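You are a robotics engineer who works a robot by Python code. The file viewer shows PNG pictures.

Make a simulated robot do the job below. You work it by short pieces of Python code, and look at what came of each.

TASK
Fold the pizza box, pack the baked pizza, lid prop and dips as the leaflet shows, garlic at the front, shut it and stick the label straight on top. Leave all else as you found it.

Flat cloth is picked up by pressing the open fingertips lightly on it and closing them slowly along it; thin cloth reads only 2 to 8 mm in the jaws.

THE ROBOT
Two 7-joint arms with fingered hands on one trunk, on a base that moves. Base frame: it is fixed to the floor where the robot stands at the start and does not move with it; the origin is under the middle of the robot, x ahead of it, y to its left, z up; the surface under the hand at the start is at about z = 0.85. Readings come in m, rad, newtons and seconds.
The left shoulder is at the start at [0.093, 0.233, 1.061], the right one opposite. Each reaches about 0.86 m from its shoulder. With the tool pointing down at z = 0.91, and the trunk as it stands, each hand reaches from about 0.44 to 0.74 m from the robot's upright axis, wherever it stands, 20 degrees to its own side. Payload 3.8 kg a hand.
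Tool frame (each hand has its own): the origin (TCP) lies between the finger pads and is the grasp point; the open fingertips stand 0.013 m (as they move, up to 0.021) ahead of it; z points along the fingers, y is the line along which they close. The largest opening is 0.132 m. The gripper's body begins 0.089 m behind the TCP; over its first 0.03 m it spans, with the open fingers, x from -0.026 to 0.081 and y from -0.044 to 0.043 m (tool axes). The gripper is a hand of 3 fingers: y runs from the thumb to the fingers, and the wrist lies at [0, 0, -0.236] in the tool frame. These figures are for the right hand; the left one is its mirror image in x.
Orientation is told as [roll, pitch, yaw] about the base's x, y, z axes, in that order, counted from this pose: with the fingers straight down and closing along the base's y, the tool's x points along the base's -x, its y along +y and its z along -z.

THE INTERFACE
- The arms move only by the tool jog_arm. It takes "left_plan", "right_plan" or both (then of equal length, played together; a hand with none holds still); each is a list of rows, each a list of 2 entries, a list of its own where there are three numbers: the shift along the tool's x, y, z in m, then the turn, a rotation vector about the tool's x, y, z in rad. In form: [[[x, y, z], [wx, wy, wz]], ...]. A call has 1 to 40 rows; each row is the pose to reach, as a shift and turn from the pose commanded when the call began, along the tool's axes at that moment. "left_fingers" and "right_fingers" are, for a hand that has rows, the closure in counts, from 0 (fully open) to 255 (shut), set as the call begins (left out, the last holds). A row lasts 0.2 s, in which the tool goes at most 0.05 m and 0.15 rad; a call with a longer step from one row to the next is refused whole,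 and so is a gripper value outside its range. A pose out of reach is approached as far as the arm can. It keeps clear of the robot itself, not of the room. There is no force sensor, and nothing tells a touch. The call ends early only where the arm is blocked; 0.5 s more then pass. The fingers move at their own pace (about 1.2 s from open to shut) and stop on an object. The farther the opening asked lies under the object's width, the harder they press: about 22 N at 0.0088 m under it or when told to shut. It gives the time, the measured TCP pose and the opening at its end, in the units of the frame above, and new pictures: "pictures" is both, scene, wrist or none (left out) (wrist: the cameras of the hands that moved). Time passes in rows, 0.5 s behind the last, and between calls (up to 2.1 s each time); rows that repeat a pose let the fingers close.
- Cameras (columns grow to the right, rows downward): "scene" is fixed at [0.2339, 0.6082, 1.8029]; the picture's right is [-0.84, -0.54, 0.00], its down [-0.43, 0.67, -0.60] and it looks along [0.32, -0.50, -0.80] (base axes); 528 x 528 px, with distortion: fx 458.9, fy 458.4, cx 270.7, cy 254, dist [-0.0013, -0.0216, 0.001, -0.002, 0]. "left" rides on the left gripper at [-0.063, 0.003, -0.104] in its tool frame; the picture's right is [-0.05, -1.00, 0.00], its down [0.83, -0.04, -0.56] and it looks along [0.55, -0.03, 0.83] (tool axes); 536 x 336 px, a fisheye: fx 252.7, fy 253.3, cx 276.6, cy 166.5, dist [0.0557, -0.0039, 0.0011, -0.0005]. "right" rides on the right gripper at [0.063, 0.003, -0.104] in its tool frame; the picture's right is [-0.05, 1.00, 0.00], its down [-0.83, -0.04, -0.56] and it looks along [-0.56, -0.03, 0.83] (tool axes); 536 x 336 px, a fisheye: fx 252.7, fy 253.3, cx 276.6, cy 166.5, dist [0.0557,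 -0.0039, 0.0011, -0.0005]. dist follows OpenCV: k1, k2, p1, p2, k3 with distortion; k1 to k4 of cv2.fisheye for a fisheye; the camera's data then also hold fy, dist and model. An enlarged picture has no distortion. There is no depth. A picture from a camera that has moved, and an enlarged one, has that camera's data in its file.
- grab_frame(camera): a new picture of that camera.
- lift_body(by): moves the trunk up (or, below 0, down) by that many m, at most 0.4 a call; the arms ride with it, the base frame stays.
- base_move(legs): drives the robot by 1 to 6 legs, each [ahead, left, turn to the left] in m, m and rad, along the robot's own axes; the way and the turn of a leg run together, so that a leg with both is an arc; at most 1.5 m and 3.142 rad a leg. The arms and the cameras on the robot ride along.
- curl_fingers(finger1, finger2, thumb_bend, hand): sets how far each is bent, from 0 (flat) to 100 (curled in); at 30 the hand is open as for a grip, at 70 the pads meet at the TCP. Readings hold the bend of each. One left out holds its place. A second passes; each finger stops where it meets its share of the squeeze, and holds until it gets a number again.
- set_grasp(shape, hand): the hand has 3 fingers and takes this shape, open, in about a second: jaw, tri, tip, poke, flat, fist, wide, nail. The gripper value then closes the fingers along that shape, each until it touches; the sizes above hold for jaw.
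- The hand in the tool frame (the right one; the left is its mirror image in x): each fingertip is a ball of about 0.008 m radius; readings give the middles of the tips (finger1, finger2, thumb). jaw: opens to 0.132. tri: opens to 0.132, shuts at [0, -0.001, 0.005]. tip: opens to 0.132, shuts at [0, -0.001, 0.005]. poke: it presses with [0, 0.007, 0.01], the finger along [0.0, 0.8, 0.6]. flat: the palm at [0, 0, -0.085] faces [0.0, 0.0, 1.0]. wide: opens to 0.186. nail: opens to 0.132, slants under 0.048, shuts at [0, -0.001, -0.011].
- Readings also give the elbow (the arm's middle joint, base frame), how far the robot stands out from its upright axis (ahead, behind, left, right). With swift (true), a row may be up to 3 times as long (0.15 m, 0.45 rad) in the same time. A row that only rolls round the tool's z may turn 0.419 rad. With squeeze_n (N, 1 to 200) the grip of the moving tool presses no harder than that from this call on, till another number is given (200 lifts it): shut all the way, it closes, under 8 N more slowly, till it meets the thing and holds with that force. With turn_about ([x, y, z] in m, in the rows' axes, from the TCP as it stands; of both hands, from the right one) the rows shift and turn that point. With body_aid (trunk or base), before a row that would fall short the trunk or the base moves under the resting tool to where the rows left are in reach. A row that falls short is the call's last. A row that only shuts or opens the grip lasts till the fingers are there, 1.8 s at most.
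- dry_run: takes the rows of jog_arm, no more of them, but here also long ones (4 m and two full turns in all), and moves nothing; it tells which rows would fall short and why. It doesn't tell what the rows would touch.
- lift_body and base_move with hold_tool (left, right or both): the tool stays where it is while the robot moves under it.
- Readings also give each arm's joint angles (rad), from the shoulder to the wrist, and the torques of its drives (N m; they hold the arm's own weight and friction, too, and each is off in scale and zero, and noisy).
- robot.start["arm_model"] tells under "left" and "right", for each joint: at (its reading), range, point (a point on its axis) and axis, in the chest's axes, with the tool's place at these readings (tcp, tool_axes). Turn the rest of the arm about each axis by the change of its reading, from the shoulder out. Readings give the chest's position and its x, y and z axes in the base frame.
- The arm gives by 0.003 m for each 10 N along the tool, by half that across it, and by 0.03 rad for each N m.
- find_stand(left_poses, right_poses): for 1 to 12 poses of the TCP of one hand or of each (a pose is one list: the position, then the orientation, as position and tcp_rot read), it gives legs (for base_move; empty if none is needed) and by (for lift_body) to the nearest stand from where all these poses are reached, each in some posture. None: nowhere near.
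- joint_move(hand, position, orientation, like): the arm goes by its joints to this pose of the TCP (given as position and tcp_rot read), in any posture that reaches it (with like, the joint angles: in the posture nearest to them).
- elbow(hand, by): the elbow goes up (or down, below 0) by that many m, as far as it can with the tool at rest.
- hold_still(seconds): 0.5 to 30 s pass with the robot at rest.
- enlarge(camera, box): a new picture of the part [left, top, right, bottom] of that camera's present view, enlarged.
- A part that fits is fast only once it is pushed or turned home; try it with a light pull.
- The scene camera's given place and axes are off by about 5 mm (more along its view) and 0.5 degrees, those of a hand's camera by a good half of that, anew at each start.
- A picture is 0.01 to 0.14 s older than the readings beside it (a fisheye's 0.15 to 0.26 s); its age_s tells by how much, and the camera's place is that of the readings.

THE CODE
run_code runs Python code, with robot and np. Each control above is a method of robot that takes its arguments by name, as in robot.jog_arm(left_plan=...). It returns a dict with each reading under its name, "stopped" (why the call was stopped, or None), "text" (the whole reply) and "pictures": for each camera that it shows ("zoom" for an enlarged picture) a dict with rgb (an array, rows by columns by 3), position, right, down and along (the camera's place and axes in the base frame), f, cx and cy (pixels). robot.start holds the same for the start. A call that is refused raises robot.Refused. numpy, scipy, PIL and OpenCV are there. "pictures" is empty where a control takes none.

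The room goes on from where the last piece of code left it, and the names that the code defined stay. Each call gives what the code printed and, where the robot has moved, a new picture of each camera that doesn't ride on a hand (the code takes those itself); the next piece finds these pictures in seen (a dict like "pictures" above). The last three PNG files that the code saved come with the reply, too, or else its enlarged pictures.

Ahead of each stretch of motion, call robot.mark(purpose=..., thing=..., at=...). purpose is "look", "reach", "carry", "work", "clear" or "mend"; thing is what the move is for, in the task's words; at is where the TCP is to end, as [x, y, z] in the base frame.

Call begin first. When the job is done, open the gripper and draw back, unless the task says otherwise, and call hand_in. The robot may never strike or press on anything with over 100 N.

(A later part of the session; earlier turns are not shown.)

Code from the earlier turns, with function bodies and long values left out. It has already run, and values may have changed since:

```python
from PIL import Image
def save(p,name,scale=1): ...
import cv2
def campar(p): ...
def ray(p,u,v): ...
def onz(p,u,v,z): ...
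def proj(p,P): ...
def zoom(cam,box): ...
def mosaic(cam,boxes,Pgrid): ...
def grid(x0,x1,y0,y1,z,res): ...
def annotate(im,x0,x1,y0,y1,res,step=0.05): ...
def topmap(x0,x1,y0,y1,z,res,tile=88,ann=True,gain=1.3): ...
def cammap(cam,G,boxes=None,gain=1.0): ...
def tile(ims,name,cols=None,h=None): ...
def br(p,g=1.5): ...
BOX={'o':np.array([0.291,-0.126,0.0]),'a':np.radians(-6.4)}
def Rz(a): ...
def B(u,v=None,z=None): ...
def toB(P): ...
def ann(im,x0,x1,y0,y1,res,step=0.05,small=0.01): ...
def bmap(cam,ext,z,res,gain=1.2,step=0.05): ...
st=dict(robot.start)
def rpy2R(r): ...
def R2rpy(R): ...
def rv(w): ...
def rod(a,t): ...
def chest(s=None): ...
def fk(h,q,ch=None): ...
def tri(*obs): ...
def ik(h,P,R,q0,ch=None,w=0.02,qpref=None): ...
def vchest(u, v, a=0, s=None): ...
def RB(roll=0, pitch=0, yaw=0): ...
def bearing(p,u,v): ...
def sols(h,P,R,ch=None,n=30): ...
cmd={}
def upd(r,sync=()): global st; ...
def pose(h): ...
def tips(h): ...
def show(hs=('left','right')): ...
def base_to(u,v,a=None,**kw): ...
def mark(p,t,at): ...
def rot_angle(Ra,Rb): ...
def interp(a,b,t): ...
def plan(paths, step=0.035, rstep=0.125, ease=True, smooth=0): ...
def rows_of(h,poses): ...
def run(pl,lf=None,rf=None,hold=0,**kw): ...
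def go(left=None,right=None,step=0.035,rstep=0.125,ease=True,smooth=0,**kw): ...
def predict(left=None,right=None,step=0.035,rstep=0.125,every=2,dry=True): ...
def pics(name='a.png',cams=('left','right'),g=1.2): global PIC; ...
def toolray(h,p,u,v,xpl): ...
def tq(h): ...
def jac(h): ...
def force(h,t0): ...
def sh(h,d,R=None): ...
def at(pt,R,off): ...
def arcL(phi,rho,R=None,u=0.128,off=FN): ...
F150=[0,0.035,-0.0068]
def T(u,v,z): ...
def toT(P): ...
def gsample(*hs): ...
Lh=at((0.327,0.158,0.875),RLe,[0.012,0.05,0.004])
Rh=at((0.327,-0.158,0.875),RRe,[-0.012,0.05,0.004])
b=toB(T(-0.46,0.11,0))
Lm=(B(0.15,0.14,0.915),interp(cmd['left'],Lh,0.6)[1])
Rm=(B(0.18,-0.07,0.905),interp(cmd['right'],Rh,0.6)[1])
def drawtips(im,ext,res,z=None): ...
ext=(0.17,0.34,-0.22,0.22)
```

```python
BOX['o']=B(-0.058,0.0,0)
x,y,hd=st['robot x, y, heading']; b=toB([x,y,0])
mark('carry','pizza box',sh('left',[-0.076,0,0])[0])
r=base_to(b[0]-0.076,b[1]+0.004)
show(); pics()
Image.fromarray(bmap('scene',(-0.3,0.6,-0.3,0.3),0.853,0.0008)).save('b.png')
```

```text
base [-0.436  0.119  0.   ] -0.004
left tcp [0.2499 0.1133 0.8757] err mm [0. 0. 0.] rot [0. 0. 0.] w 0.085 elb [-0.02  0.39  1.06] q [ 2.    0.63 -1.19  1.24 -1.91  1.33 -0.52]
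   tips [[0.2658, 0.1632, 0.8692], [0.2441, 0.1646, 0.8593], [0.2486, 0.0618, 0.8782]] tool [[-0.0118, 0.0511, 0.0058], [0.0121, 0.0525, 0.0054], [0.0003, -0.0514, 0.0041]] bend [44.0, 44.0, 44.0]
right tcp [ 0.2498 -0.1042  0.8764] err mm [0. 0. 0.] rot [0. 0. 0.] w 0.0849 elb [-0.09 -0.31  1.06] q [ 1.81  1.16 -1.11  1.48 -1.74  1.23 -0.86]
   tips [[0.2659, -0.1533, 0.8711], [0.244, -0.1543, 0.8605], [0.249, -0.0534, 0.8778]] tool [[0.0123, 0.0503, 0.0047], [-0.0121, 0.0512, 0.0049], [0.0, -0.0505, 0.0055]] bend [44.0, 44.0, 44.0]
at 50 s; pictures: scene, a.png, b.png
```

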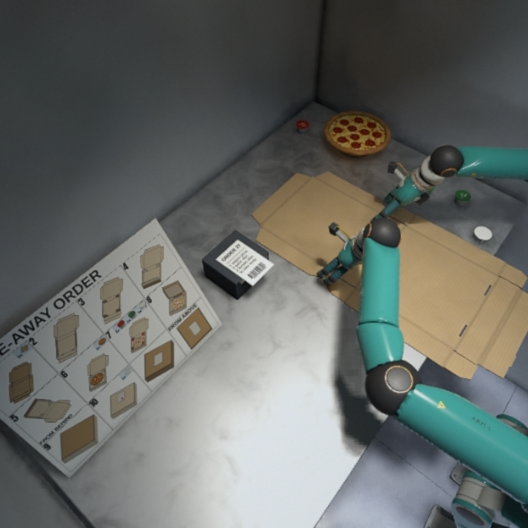

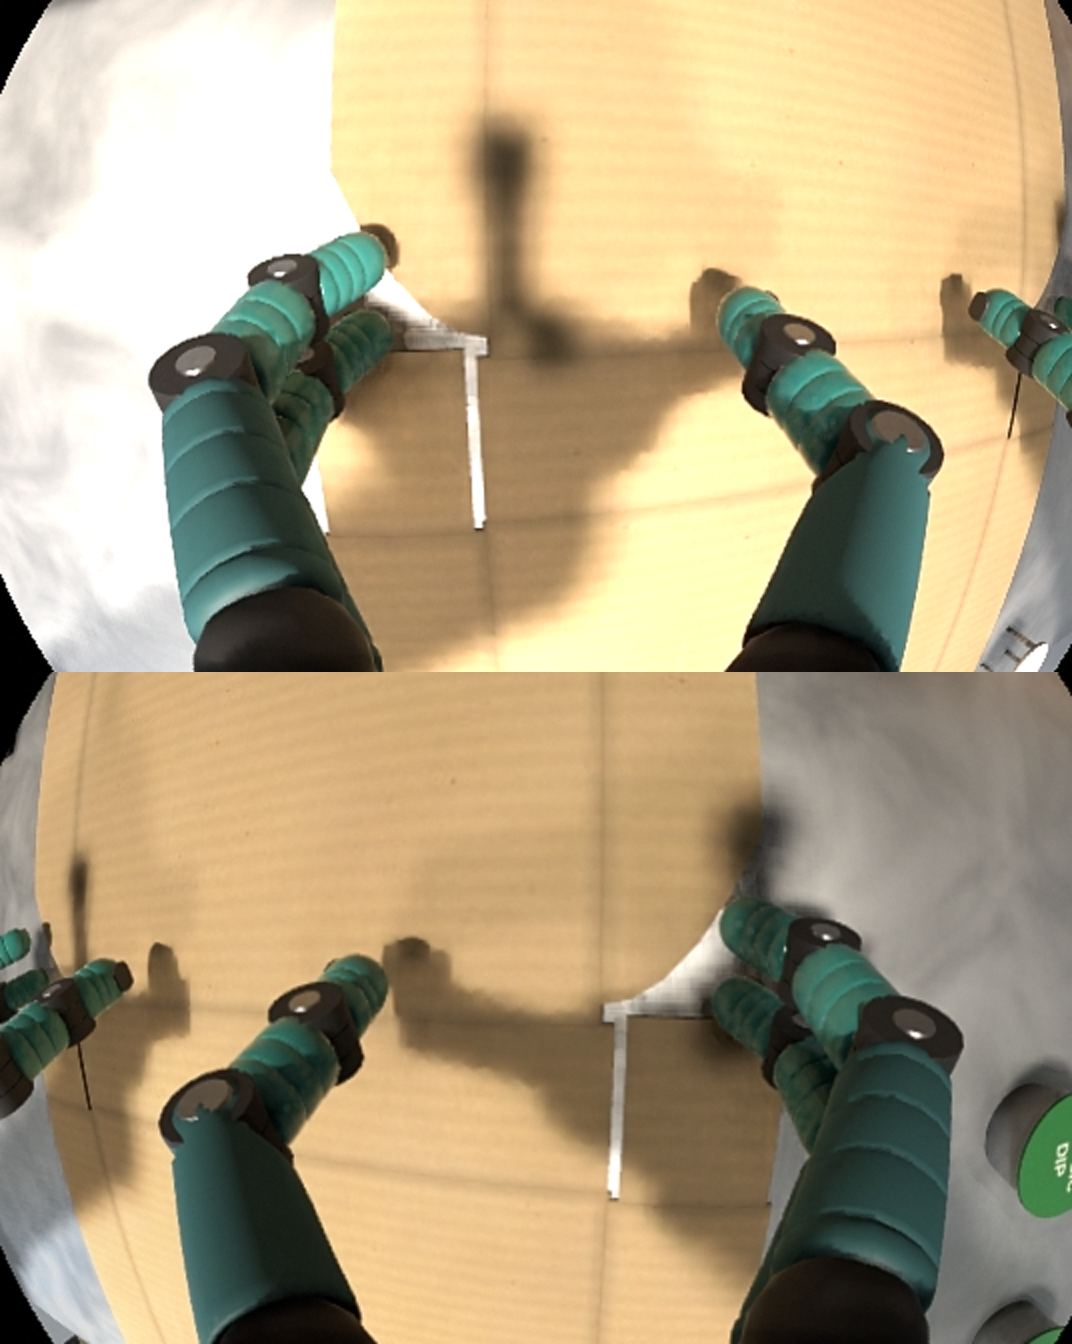

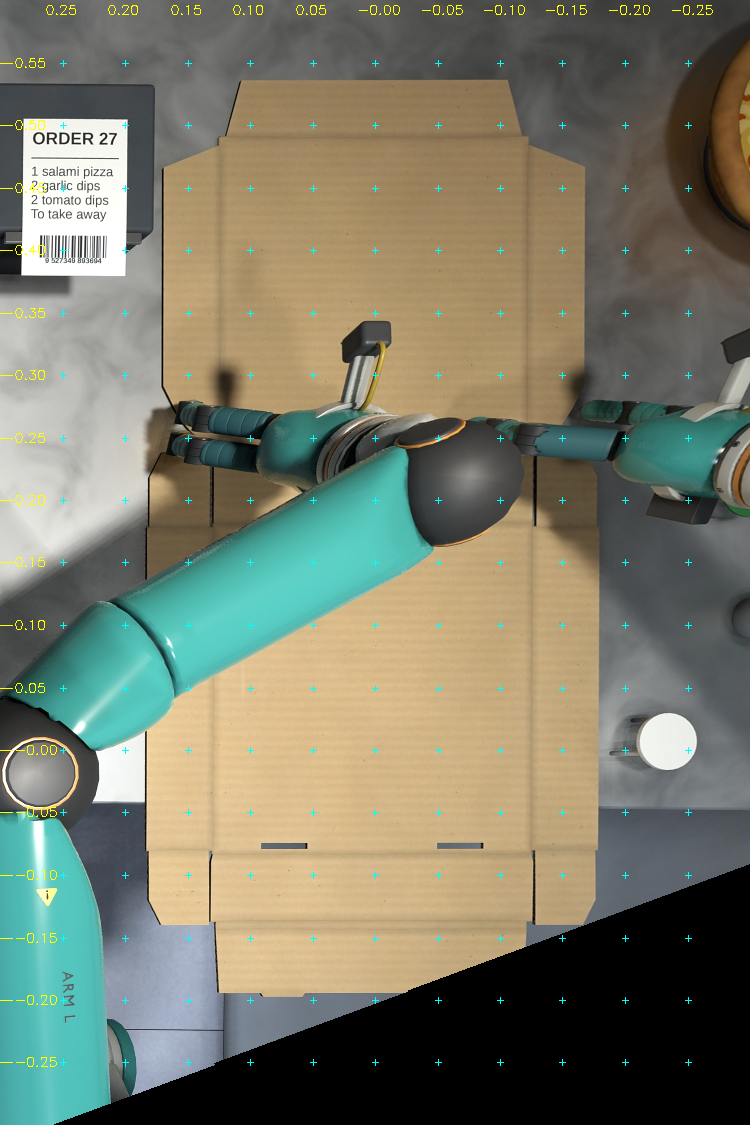

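```python
BOX['o']=B(-0.082,0.005,0)
R35=RB(roll=-35); RH=RB(yaw=180)
Lp=[sh('left',[0,0.003,0.022]),at((0.10,0.215,0.895),RB(roll=-28,pitch=-8),F150),at((0.011,0.212,0.875),R35,F150),at((0.011,0.206,0.845),R35,F150)]
Rp=[sh('right',[0,0.003,0.02]),(B(0.16,-0.035,0.89),RB(yaw=180,pitch=-5)),(B(0.115,-0.01,0.88),RH),(B(0.115,-0.01,0.871),RH)]
predict(left=Lp,right=Rp,dry=False)
mark('reach','pizza box left side wall',Lp[-1][0])
r=go(left=Lp[:1],right=Rp[:1],step=0.015)
r=go(left=Lp[1:],right=Rp[1:],lf=150,rf=0,step=[0.035,0.03,0.015],smooth=0.8)
gsample('left','right'); T0={h:tq(h) for h in cmd}
show(); pics()
ext=(-0.08,0.12,-0.2,0.25)
Image.fromarray(np.vstack([drawtips(bmap(c,ext,0.853,0.0004,step=0.02),ext,0.0004) for c in('left','right')])).save('b.png')
```

```text
left 13 rows; min v 0.142 err 0.0 0.0 margin 0.11 end q [ 1.51  1.31 -0.89  2.4  -1.49  1.05 -0.15] elb [-0.06  0.6   1.03]
right 13 rows; min v -0.315 err 0.0 0.0 margin 0.35 end q [ 1.93  1.08 -1.16  1.95 -1.46  1.65 -0.26] elb [ 0.01 -0.29  1.08]
left tcp [0.0117 0.1757 0.8597] err mm [0.7 2.3 0.2] rot [-0.003  0.003  0.003] w 0.0539 elb [-0.06  0.6   1.02] q [ 1.49  1.31 -0.86  2.41 -1.48  1.06 -0.14]
   tips [[0.0236, 0.2072, 0.8436], [0.0001, 0.208, 0.8445], [0.0119, 0.1509, 0.8858]] tool [[-0.012, 0.035, -0.005], [0.0115, 0.0352, -0.0062], [0.0, -0.0353, -0.007]] bend [56.0, 56.0, 42.0]
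right tcp [ 0.1154 -0.0105  0.8691] err mm [ 0.4 -0.5 -1.9] rot [0.    0.003 0.003] w 0.1318 elb [ 0.01 -0.29  1.07] q [ 1.93  1.08 -1.15  1.95 -1.46  1.66 -0.27]
   tips [[0.1282, -0.0846, 0.8643], [0.1041, -0.0838, 0.8633], [0.1152, 0.0644, 0.8641]] tool [[0.0126, 0.0741, 0.0048], [-0.0115, 0.0733, 0.0058], [0.0001, -0.0749, 0.005]] bend [30.0, 30.0, 29.0]
at 54 s; pictures: scene, a.png, b.png
```

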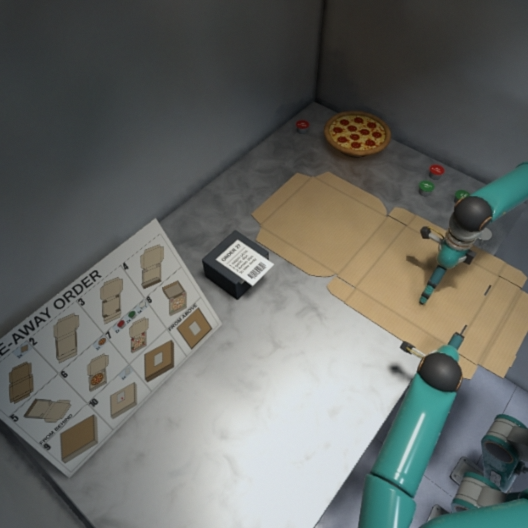

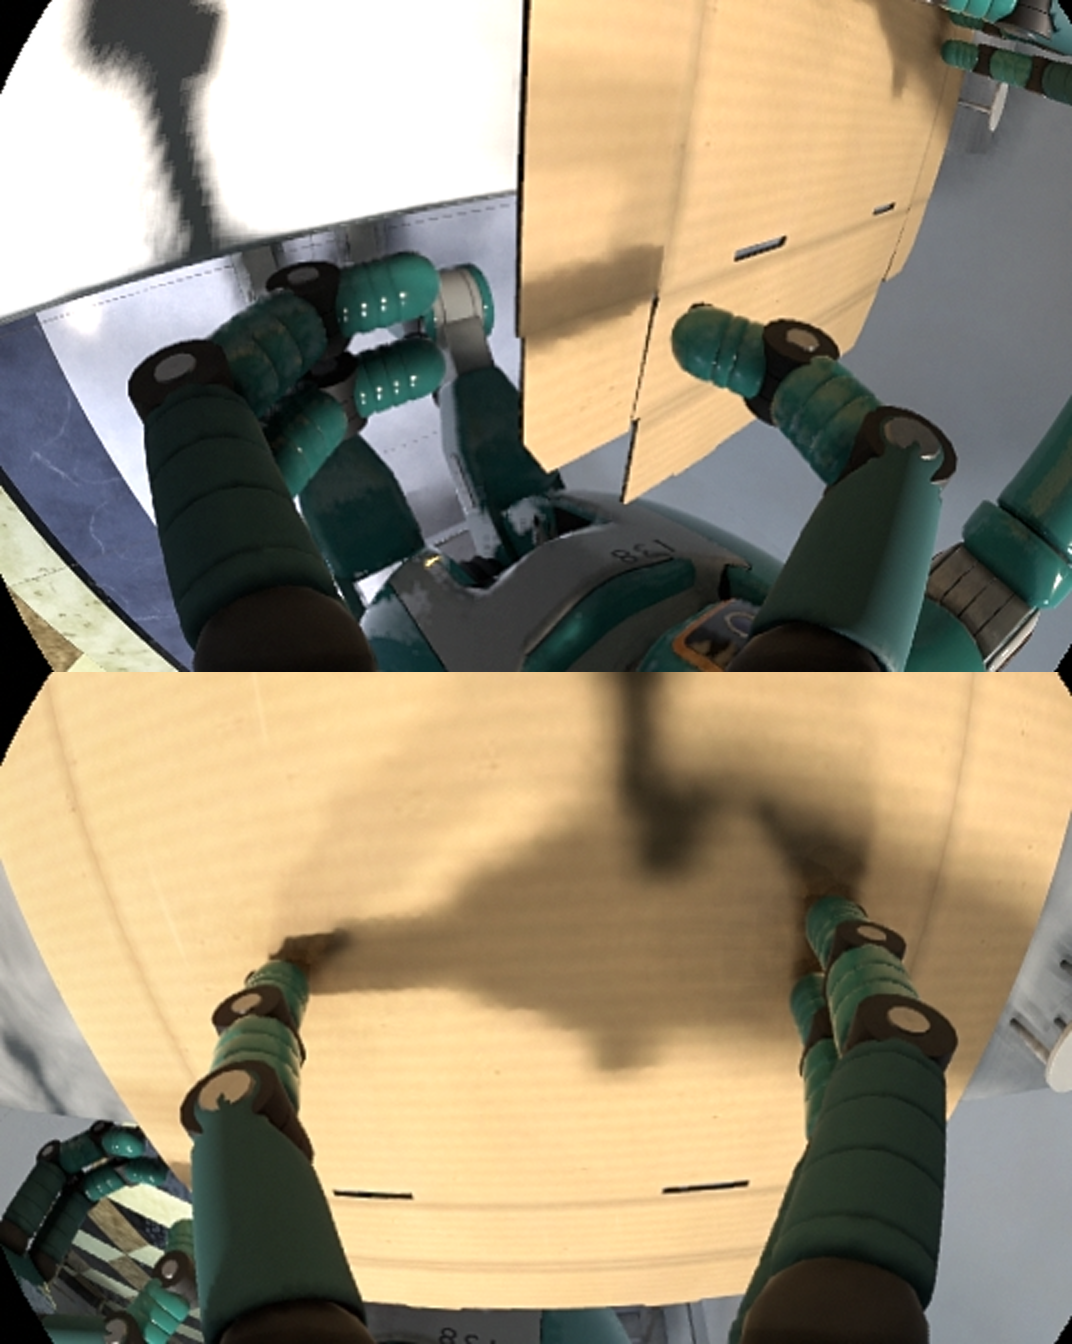

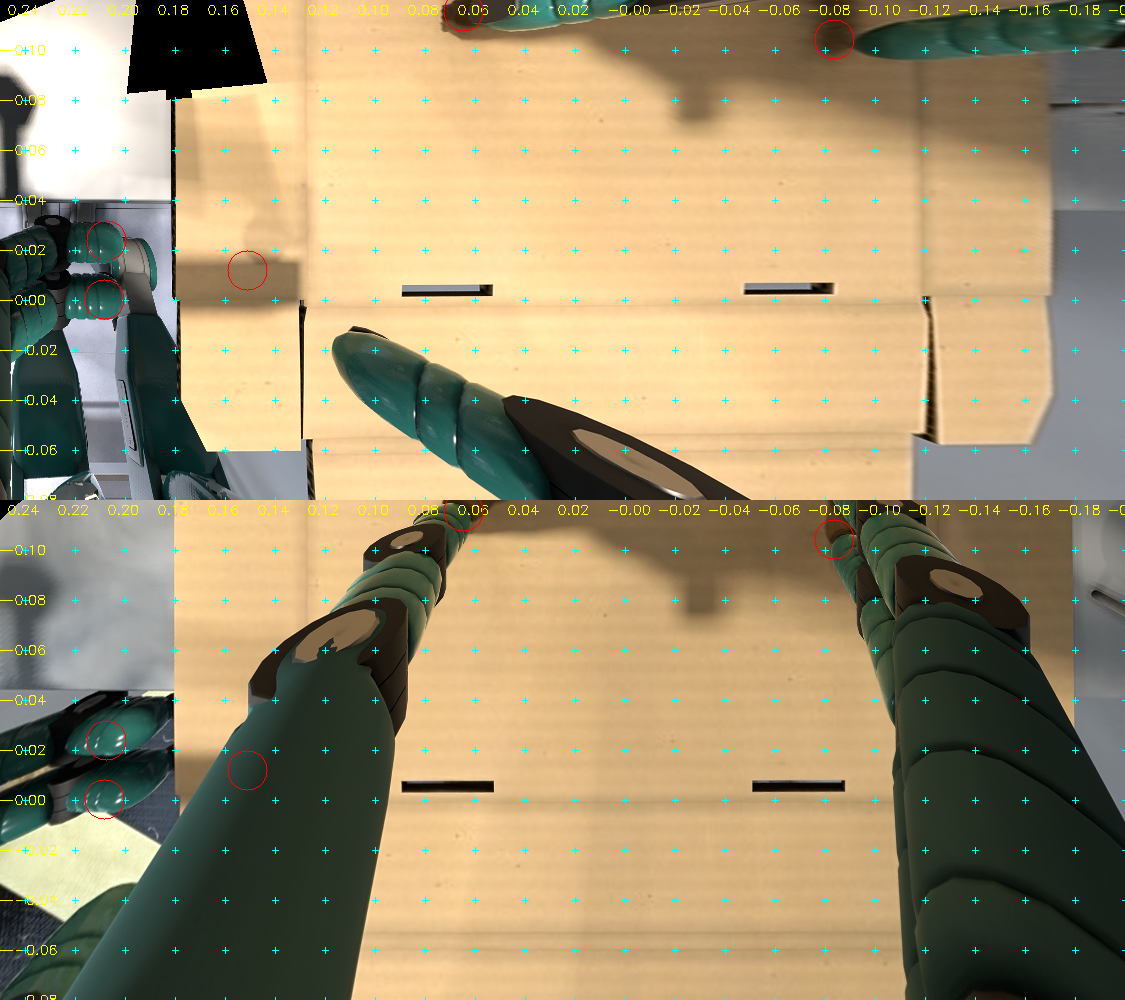

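```python
def wallpt(th,sg=1,u=0.013,al=0.040,nr=0.011):
    t=np.radians(th); return (u,sg*(0.127+al*np.cos(t)+nr*np.sin(t)),0.8525+al*np.sin(t)-nr*np.cos(t))
mark('work','pizza box left side wall',at(wallpt(115),RB(roll=-25),F150)[0])
r=go(left=[at((0.013,0.198,0.837),R35,F150),at((0.013,0.168,0.837),R35,F150)],right=[sh('right',[0,0,-0.003]),sh('right',[0,0,-0.0073])],step=0.012,ease=False)
wp=[at(wallpt(t),RB(roll=-35+10*max(0,t)/115),F150) for t in (0,15,30,45,60)]
r=go(left=wp,step=0.01)
show(); print(force('right',T0['right']),force('left',T0['left'])); pics()
```

```text
left tcp [0.0117 0.1247 0.8902] err mm [-1.3  2.  -2.9] rot [-0.004  0.008  0.003] w 0.0558 elb [0.   0.54 1.04] q [ 1.73  1.08 -0.92  2.33 -1.51  1.24  0.07]
   tips [[0.0239, 0.1604, 0.8763], [-0.0009, 0.1602, 0.8768], [0.012, 0.0977, 0.9139]] tool [[-0.0124, 0.0378, -0.0059], [0.0124, 0.0375, -0.0061], [0.0, -0.0353, -0.007]] bend [54.0, 54.0, 42.0]
right tcp [ 0.1159 -0.0105  0.8692] err mm [ 0.9 -0.5  5.5] rot [ 0.023 -0.004  0.003] w 0.132 elb [ 0.01 -0.29  1.07] q [ 1.91  1.09 -1.14  1.95 -1.47  1.64 -0.28]
   tips [[0.1281, -0.0845, 0.8617], [0.1035, -0.0846, 0.8627], [0.1157, 0.0645, 0.8659]] tool [[0.012, 0.0742, 0.0058], [-0.0126, 0.0742, 0.0048], [0.0001, -0.0749, 0.005]] bend [29.0, 30.0, 30.0]
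[-1.3 -3.7 15.3] [ -1.    3.6 -11.1]
at 58 s; pictures: scene, a.png
```

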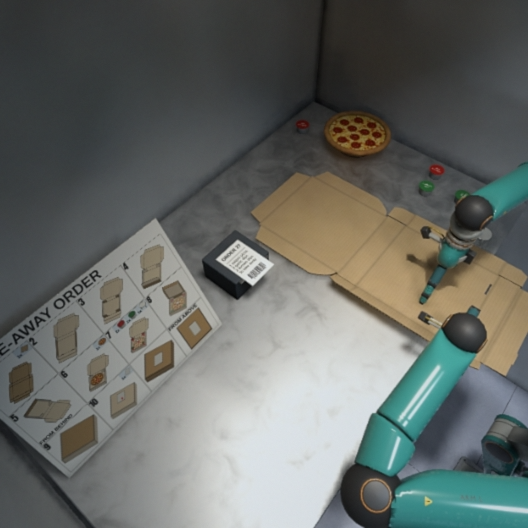

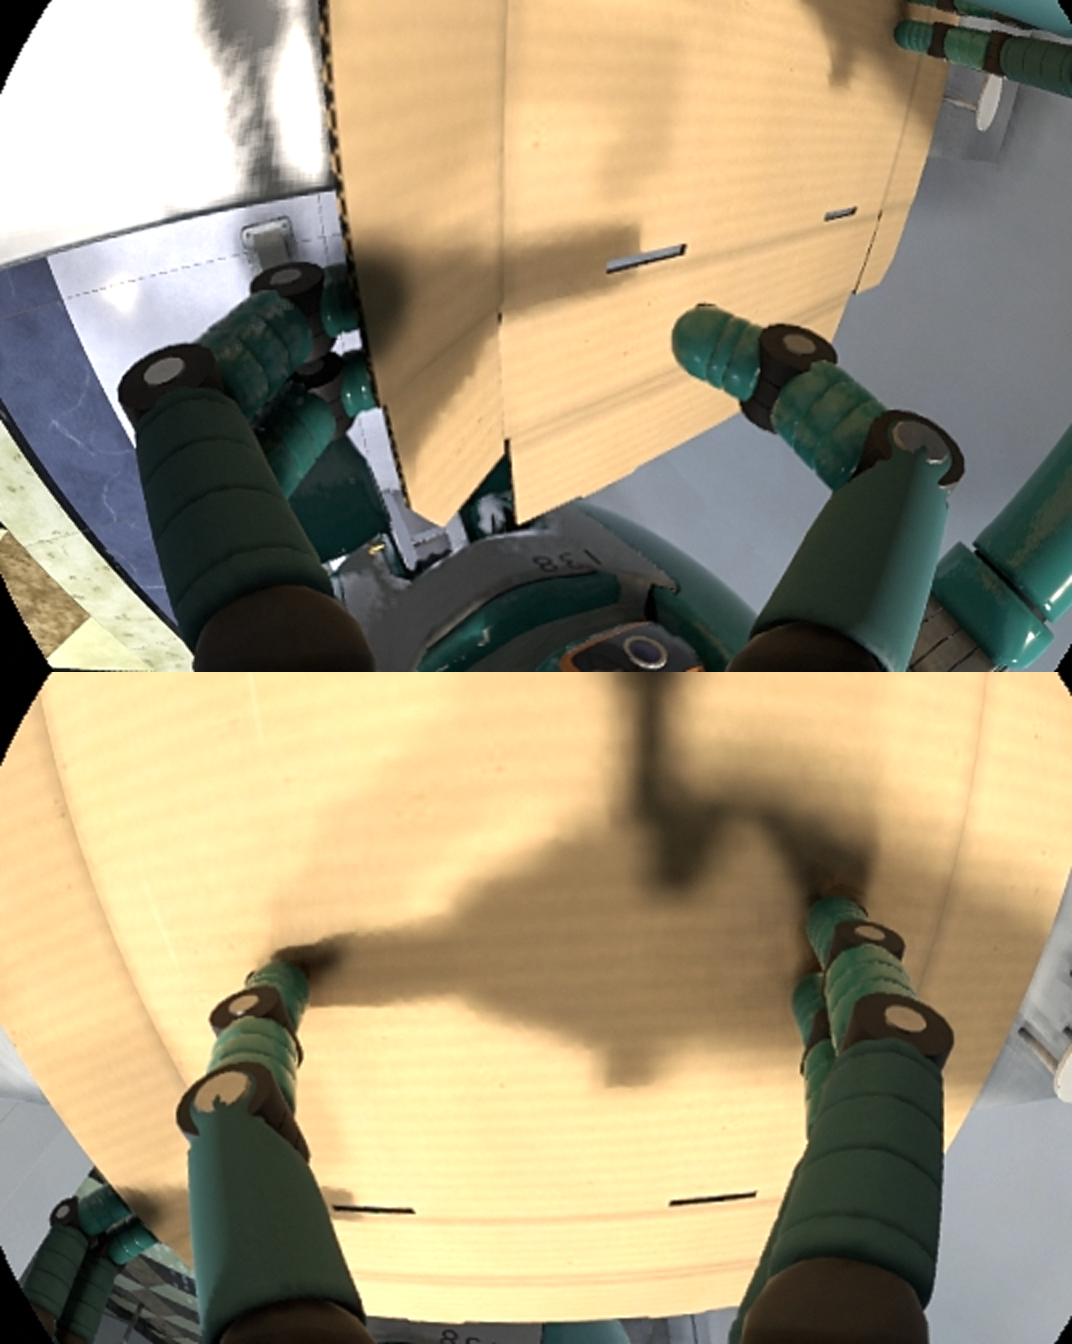

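```python
def WL(t,u=0.055): return at(wallpt(t,u=u,al=0.043),RB(roll=-35+10*max(0,t)/115),F150)
wp=[WL(68,0.025),WL(80,0.045),WL(95),WL(110),WL(125)]
r=go(left=wp,right=[sh('right',[0,0,-0.0025])]*5,step=0.01)
show(); print(force('right',T0['right']),force('left',T0['left'])); pics()
r=go(left=[WL(110),WL(90),WL(70),WL(55)],step=0.014)
show(); pics('b.png')
```

```text
left tcp [0.0545 0.0784 0.9044] err mm [-0.5  1.8  2.3] rot [ 0.003  0.001 -0.003] w 0.0538 elb [0.04 0.47 1.05] q [ 1.89  0.87 -1.    2.07 -1.5   1.38  0.05]
   tips [[0.0666, 0.1121, 0.8968], [0.0426, 0.1126, 0.8957], [0.0545, 0.049, 0.9251]] tool [[-0.012, 0.0339, -0.0068], [0.012, 0.0348, -0.0059], [0.0, -0.0353, -0.007]] bend [57.0, 57.0, 42.0]
right tcp [ 0.1177 -0.0108  0.8648] err mm [ 2.7 -0.8  3.6] rot [-0.003 -0.001  0.002] w 0.1313 elb [ 0.01 -0.29  1.08] q [ 1.92  1.08 -1.16  1.94 -1.48  1.65 -0.27]
   tips [[0.1298, -0.0847, 0.8604], [0.1053, -0.0851, 0.8602], [0.1177, 0.064, 0.8596]] tool [[0.0119, 0.0739, 0.0046], [-0.0126, 0.0742, 0.0048], [0.0001, -0.0749, 0.005]] bend [30.0, 30.0, 30.0]
[ 0.8 -6.1  9.4] [-1.2  4.1 -2.5]
left tcp [0.0552 0.1278 0.8936] err mm [0.2 0.8 0.4] rot [-0.005 -0.003 -0.001] w 0.0547 elb [0.   0.54 1.03] q [ 1.71  1.07 -0.9   2.19 -1.48  1.26 -0.08]
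   tips [[0.0671, 0.1601, 0.881], [0.0434, 0.1608, 0.8816], [0.0551, 0.101, 0.9175]] tool [[-0.0118, 0.0342, -0.0055], [0.0119, 0.0345, -0.0064], [0.0, -0.0353, -0.007]] bend [56.0, 56.0, 42.0]
right tcp [ 0.1165 -0.0089  0.8638] err mm [1.5 1.1 2.6] rot [-0.004 -0.001  0.002] w 0.1312 elb [ 0.01 -0.29  1.08] q [ 1.92  1.07 -1.16  1.94 -1.48  1.65 -0.26]
   tips [[0.1283, -0.0827, 0.8578], [0.1046, -0.0826, 0.8578], [0.1164, 0.066, 0.8585]] tool [[0.0116, 0.0738, 0.0063], [-0.0121, 0.0737, 0.0063], [0.0001, -0.0749, 0.005]] bend [30.0, 30.0, 31.0]
at 62 s; pictures: scene, a.png, b.png
```

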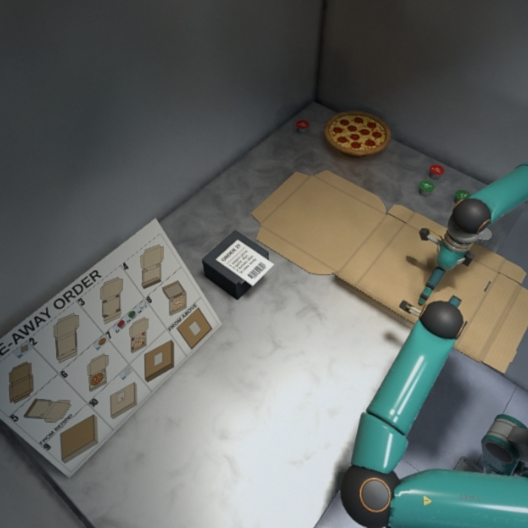

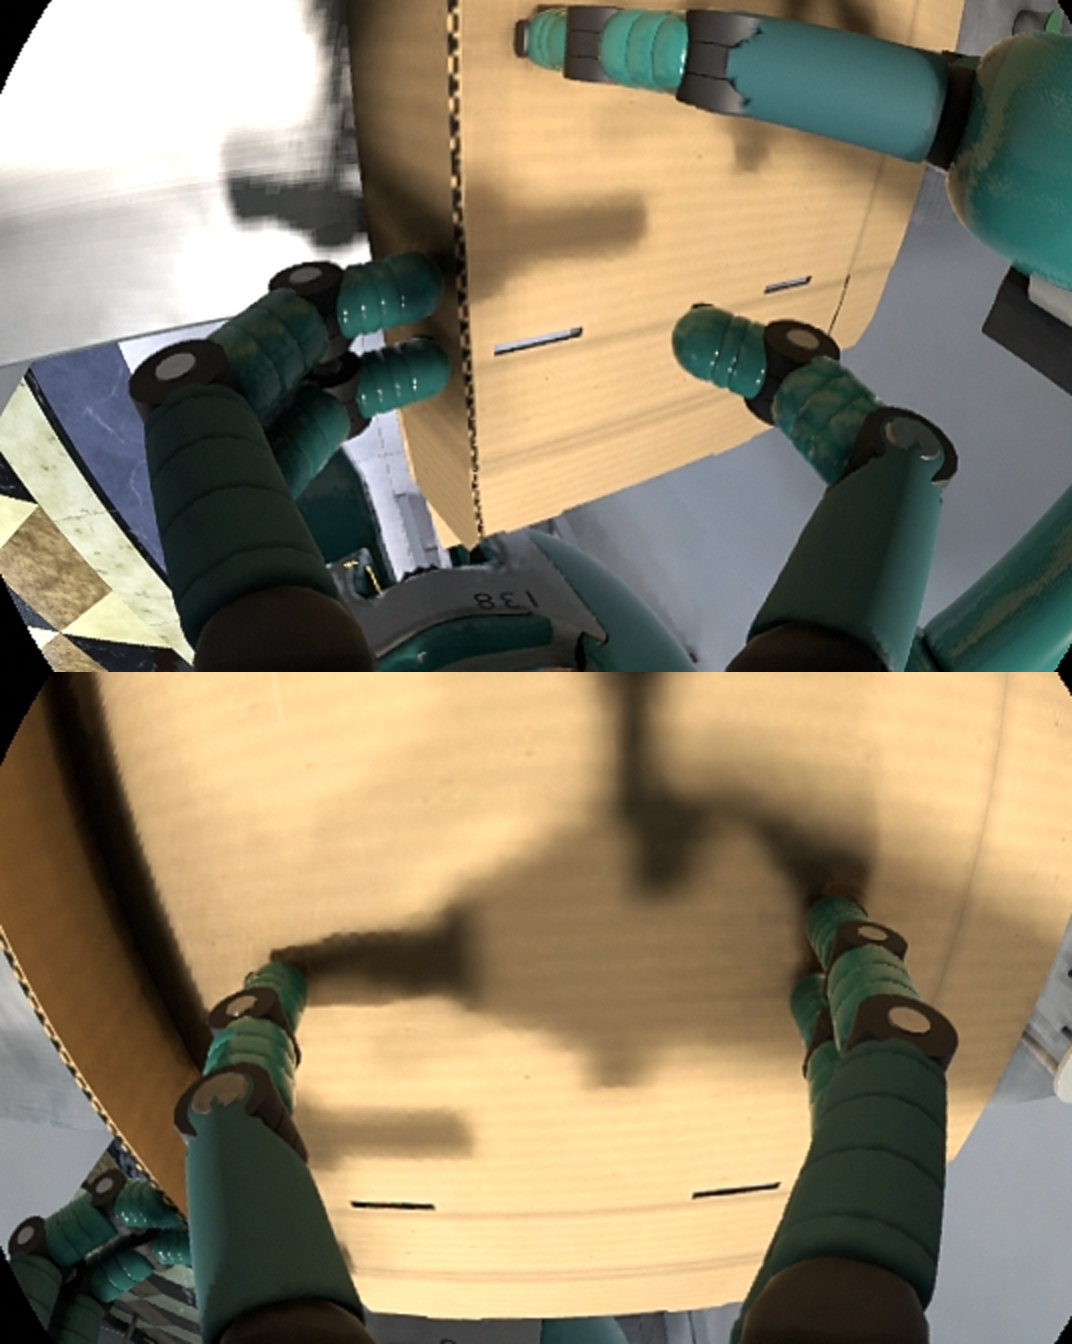

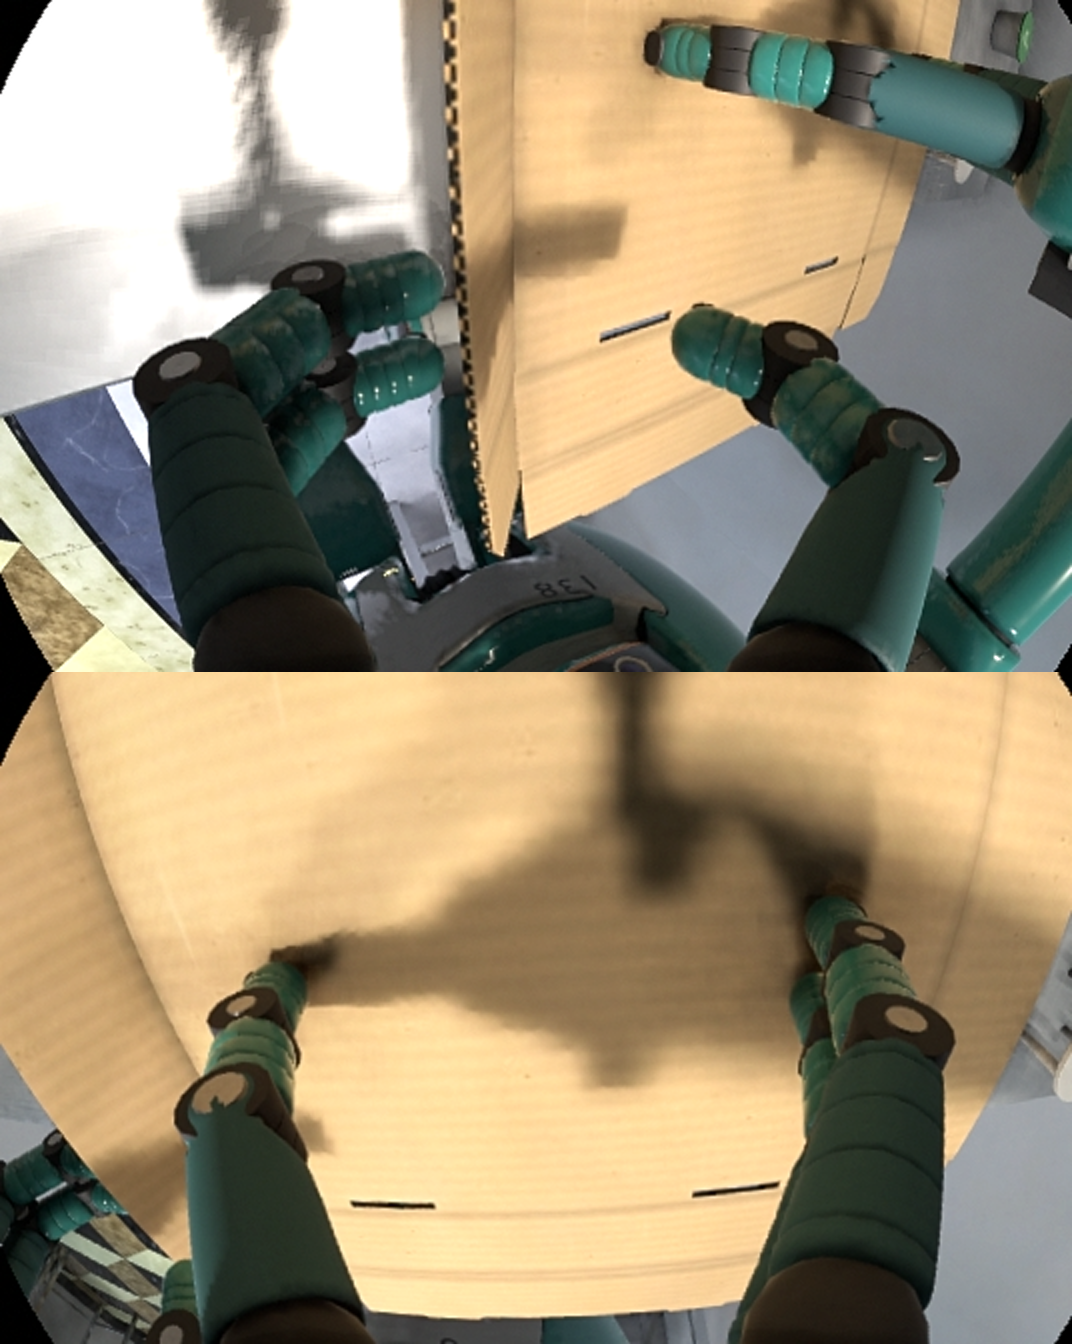

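```python
ANG=dict(wl=0,wr=0,efl=0,efr=0,ebl=0,ebr=0,fw=0,br=0,inn=0,bw=0,lid=0,ll=0,lr=0,lf=0)
ZH=0.853
def hinge(pts,p0,ax,deg):
    pts=np.array(pts,float); p0=np.array(p0,float); return (pts-p0)@rod(np.array(ax,float),np.radians(deg)).T+p0
def model(A=None,z=None):
    A={**ANG,**(A or {})}; z=ZH if z is None else z; M={}
    def P(l): return np.array([[a,b,z] for a,b in l],float)
    M['base']=P([(0,-.127),(.262,-.127),(.262,.127),(0,.127)])
    for s,k in((1,'l'),(-1,'r')):
        M['slot'+k]=P([(.004,s*.052),(.0085,s*.052),(.0085,s*.088),(.004,s*.088)])
        w=lambda q:hinge(q,(0,s*.127,ZH),(s,0,0),A['w'+k])
        M['w'+k]=w(P([(.002,s*.127),(.26,s*.127),(.26,s*.179),(.002,s*.179)]))
        M['ef'+k]=w(hinge(P([(.002,s*.129),(.002,s*.177),(-.037,s*.177),(-.057,s*.168),(-.057,s*.129)]),(.002,0,ZH),(0,1,0),A['ef'+k]))
        M['eb'+k]=w(hinge(P([(.26,s*.129),(.26,s*.177),(.30,s*.177),(.32,s*.168),(.32,s*.129)]),(.26,0,ZH),(0,-1,0),A['eb'+k]))
    f=lambda q:hinge(q,(0,0,ZH),(0,1,0),A['fw']); b=lambda q:f(hinge(q,(-.054,0,ZH),(0,1,0),A['br'])); i=lambda q:b(hinge(q,(-.060,0,ZH),(0,1,0),A['inn']))
    M['fw']=f(P([(0,-.127),(-.054,-.127),(-.054,.127),(0,.127)]))
    M['br']=b(P([(-.054,-.124),(-.06,-.124),(-.06,.124),(-.054,.124)]))
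    M['inn']=i(P([(-.06,-.124),(-.111,-.121),(-.111,-.088),(-.114,-.086),(-.114,-.054),(-.111,-.052),(-.111,.052),(-.114,.054),(-.114,.086),(-.111,.088),(-.111,.121),(-.06,.124)]))
    k_=lambda q:hinge(q,(.263,0,ZH),(0,-1,0),A['bw']); l=lambda q:k_(hinge(q,(.318,0,ZH),(0,-1,0),A['lid']))
    M['bw']=k_(P([(.263,-.126),(.318,-.126),(.318,.126),(.263,.126)]))
    M['lid']=l(P([(.318,-.122),(.572,-.122),(.572,.122),(.318,.122)]))
    for s,k in((1,'l'),(-1,'r')):
        M['l'+k]=l(hinge(P([(.324,s*.122),(.329,s*.137),(.345,s*.152),(.373,s*.167),(.548,s*.167),(.566,s*.122)]),(0,s*.122,ZH),(s,0,0),A['l'+k]))
    M['lf']=l(hinge(P([(.572,-.117),(.618,-.106),(.618,.106),(.572,.117)]),(.572,0,ZH),(0,-1,0),A['lf']))
    return M
def overlay(p,A=None,scale=1,g=1.2,keys=None,col=(255,0,255)):
    im=cv2.resize(br(p,g),None,fx=scale,fy=scale,interpolation=cv2.INTER_CUBIC).copy()
    for k,pl in model(A).items():
        if keys and k not in keys: continue
        for a,b in zip(pl,np.roll(pl,-1,0)):
            Q=B(a+(b-a)*np.linspace(0,1,12)[:,None]); d=Q-p['position']
            ok=(d@p['along'])/np.linalg.norm(d,axis=1)>0.15
            uv=((proj(p,Q)+0.5)*scale-0.5)
            for j in range(11):
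                if ok[j] and ok[j+1] and np.abs(uv[j:j+2]).max()<5000: cv2.line(im,tuple((uv[j]*8).astype(int).tolist()),tuple((uv[j+1]*8).astype(int).tolist()),col,1,cv2.LINE_AA,3)
    return im
def reg(obs):
    # obs: list of (picture,(u,v) px,(model u,v)); fits the box's place
    X=np.array([toB(onz(p,*px,0.853))[:2] for p,px,m in obs]); Y=np.array([m for p,px,m in obs])
    a=X-X.mean(0); b=Y-Y.mean(0); th=np.arctan2((b[:,0]*a[:,1]-b[:,1]*a[:,0]).sum(),(a*b).sum())
    t=X.mean(0)-Rz(th)[:2,:2]@Y.mean(0); return t,th
p=PIC['right']
t,th=reg([(p,(352/2,(1204-672)/2),(.006,.088)),(p,(434/2,(1206-672)/2),(.006,.052)),(p,(693/2,(1194-672)/2),(.006,-.052)),(p,(778/2,(1185-672)/2),(.006,-.088))]); print(t,th)
BOX['o']=B(t[0],t[1],0); BOX['a']+=th
ANG['wl']=68
Image.fromarray(np.vstack([overlay(PIC[c],scale=2) for c in('left','right')])).save('a.png')
Image.fromarray(overlay(zoom('scene',[300,190,528,418]),scale=2)).save('b.png')
```

```text
[ 0.00343986 -0.00885079] 0.011802827775957331
at 62 s; pictures: a.png, b.png
```

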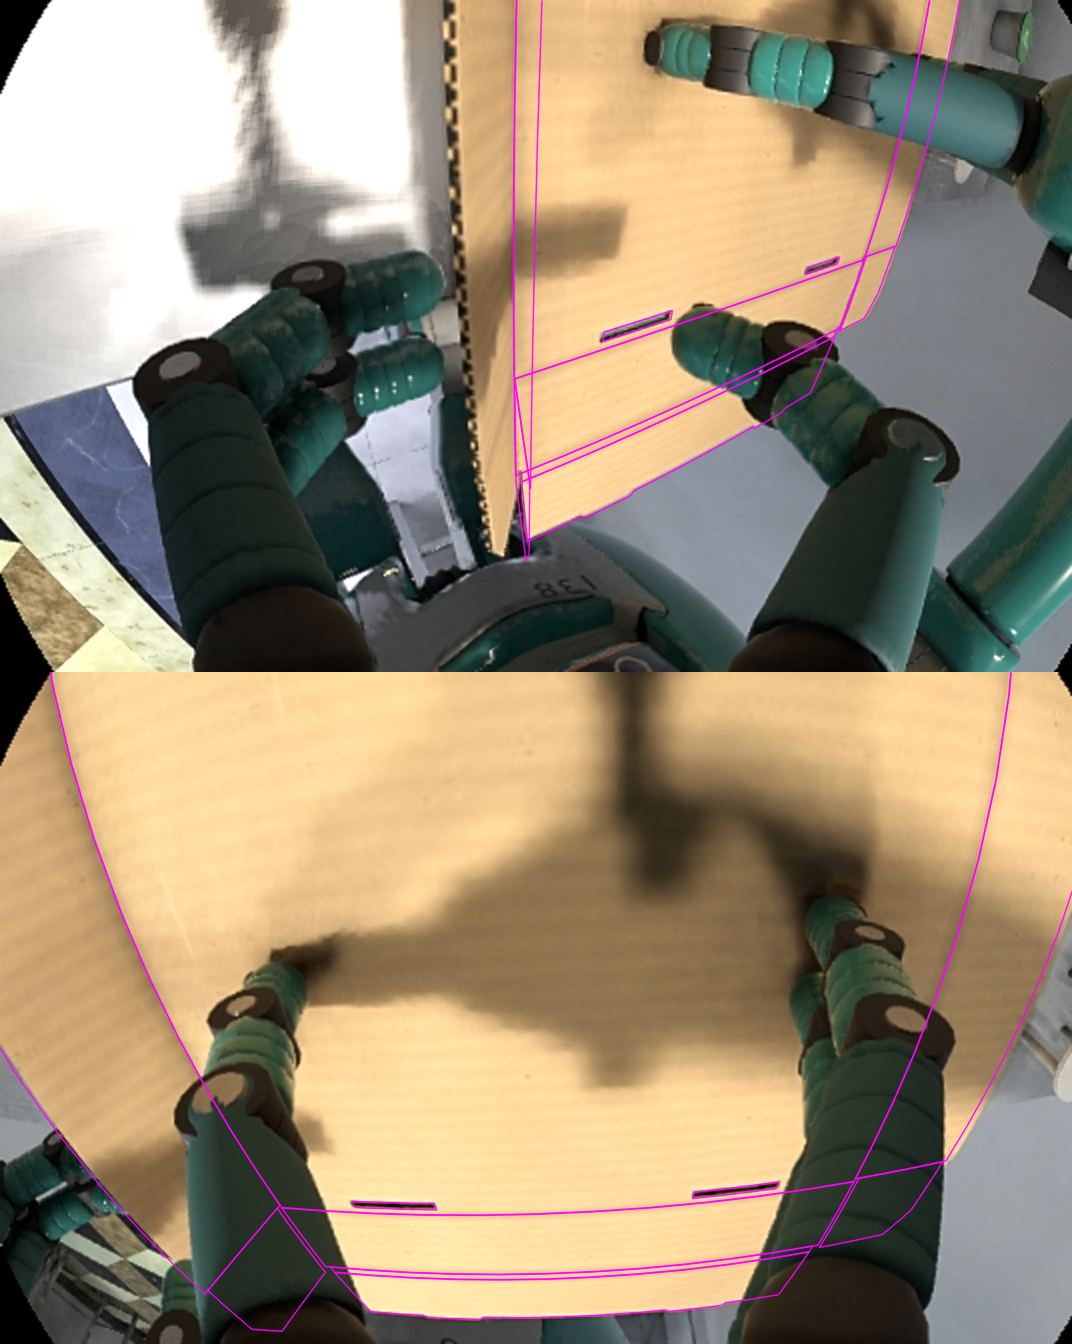

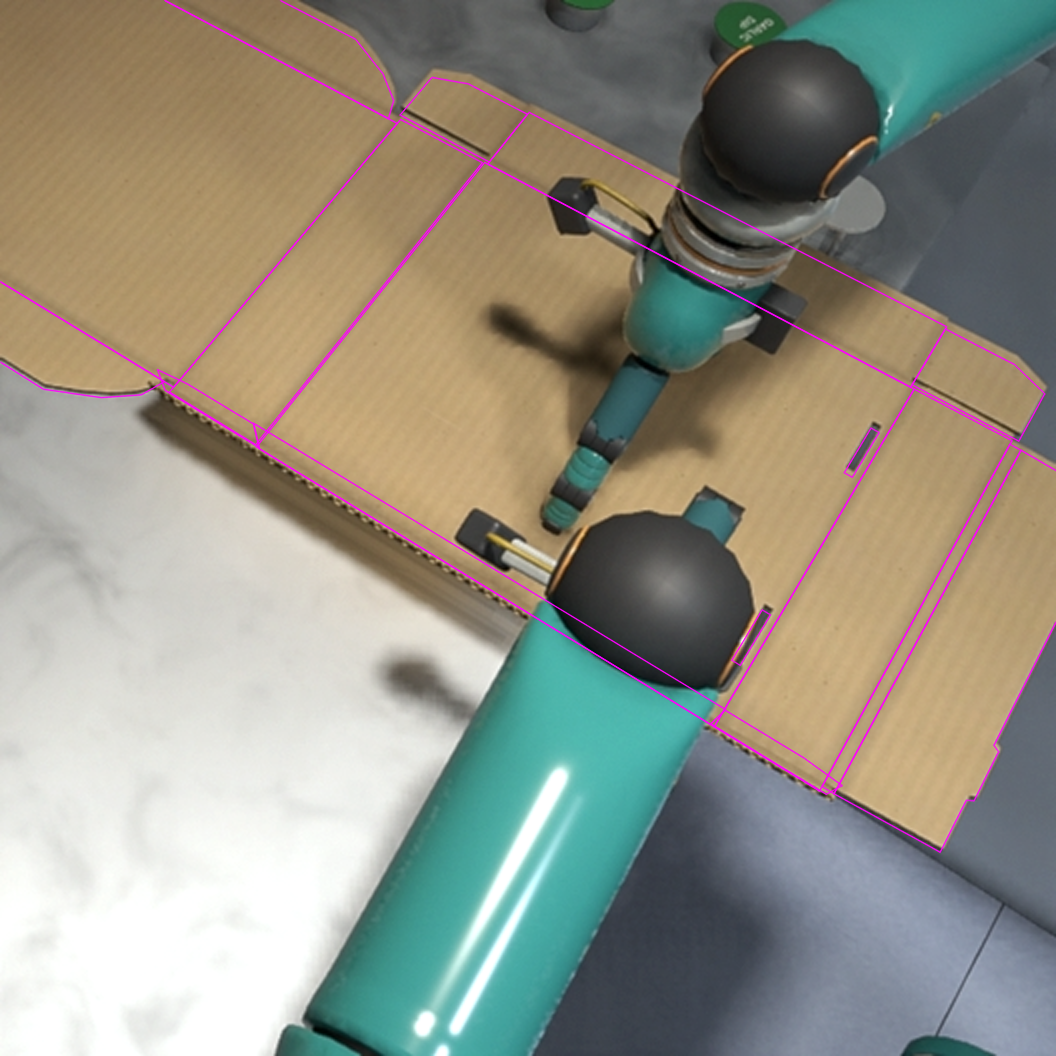

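```python
ANG['wl']=55
zc=cmd['right'][0][2]
mark('work','pizza box left side wall',WL(140)[0])
r=go(right=[sh('right',[0,0,0.011]),(B(0.13,-0.03,zc+0.011),RH:=RB(yaw=180)),(B(0.13,-0.03,zc-0.002),RH)],step=[0.012,0.02,0.007],ease=False)
def WL(t,u=0.065,al=0.043): return at(wallpt(t,u=u,al=al),RB(roll=-33+18*max(0,t-45)/115),F150)
wp=[WL(t) for t in (55,75,95,115,130,145)]
r=go(left=wp,step=0.013)
show(); print(force('right',T0['right']),force('left',T0['left'])); pics()
```

```text
left tcp [0.0651 0.0638 0.8921] err mm [0.1 1.2 2. ] rot [0.005 0.003 0.003] w 0.0545 elb [0.06 0.43 1.06] q [ 1.97  0.74 -1.09  1.92 -1.52  1.46  0.08]
   tips [[0.0775, 0.0994, 0.8885], [0.0532, 0.1, 0.888], [0.0653, 0.0322, 0.9092]] tool [[-0.0125, 0.035, -0.007], [0.0118, 0.0358, -0.0067], [0.0, -0.0353, -0.007]] bend [56.0, 55.0, 42.0]
right tcp [ 0.1326 -0.0305  0.8641] err mm [ 2.6 -0.5  4.9] rot [-0.    -0.003  0.001] w 0.1309 elb [-0.01 -0.29  1.07] q [ 1.89  1.13 -1.14  1.9  -1.49  1.65 -0.39]
   tips [[0.1447, -0.1061, 0.8589], [0.1202, -0.1057, 0.8591], [0.1332, 0.0435, 0.8602]] tool [[0.012, 0.0756, 0.0052], [-0.0125, 0.0751, 0.005], [0.0007, -0.074, 0.0039]] bend [30.0, 29.0, 31.0]
[ 0.4 -3.9 10.1] [ 0.4  5.6 -5.4]
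at 66 s; pictures: scene, a.png
```

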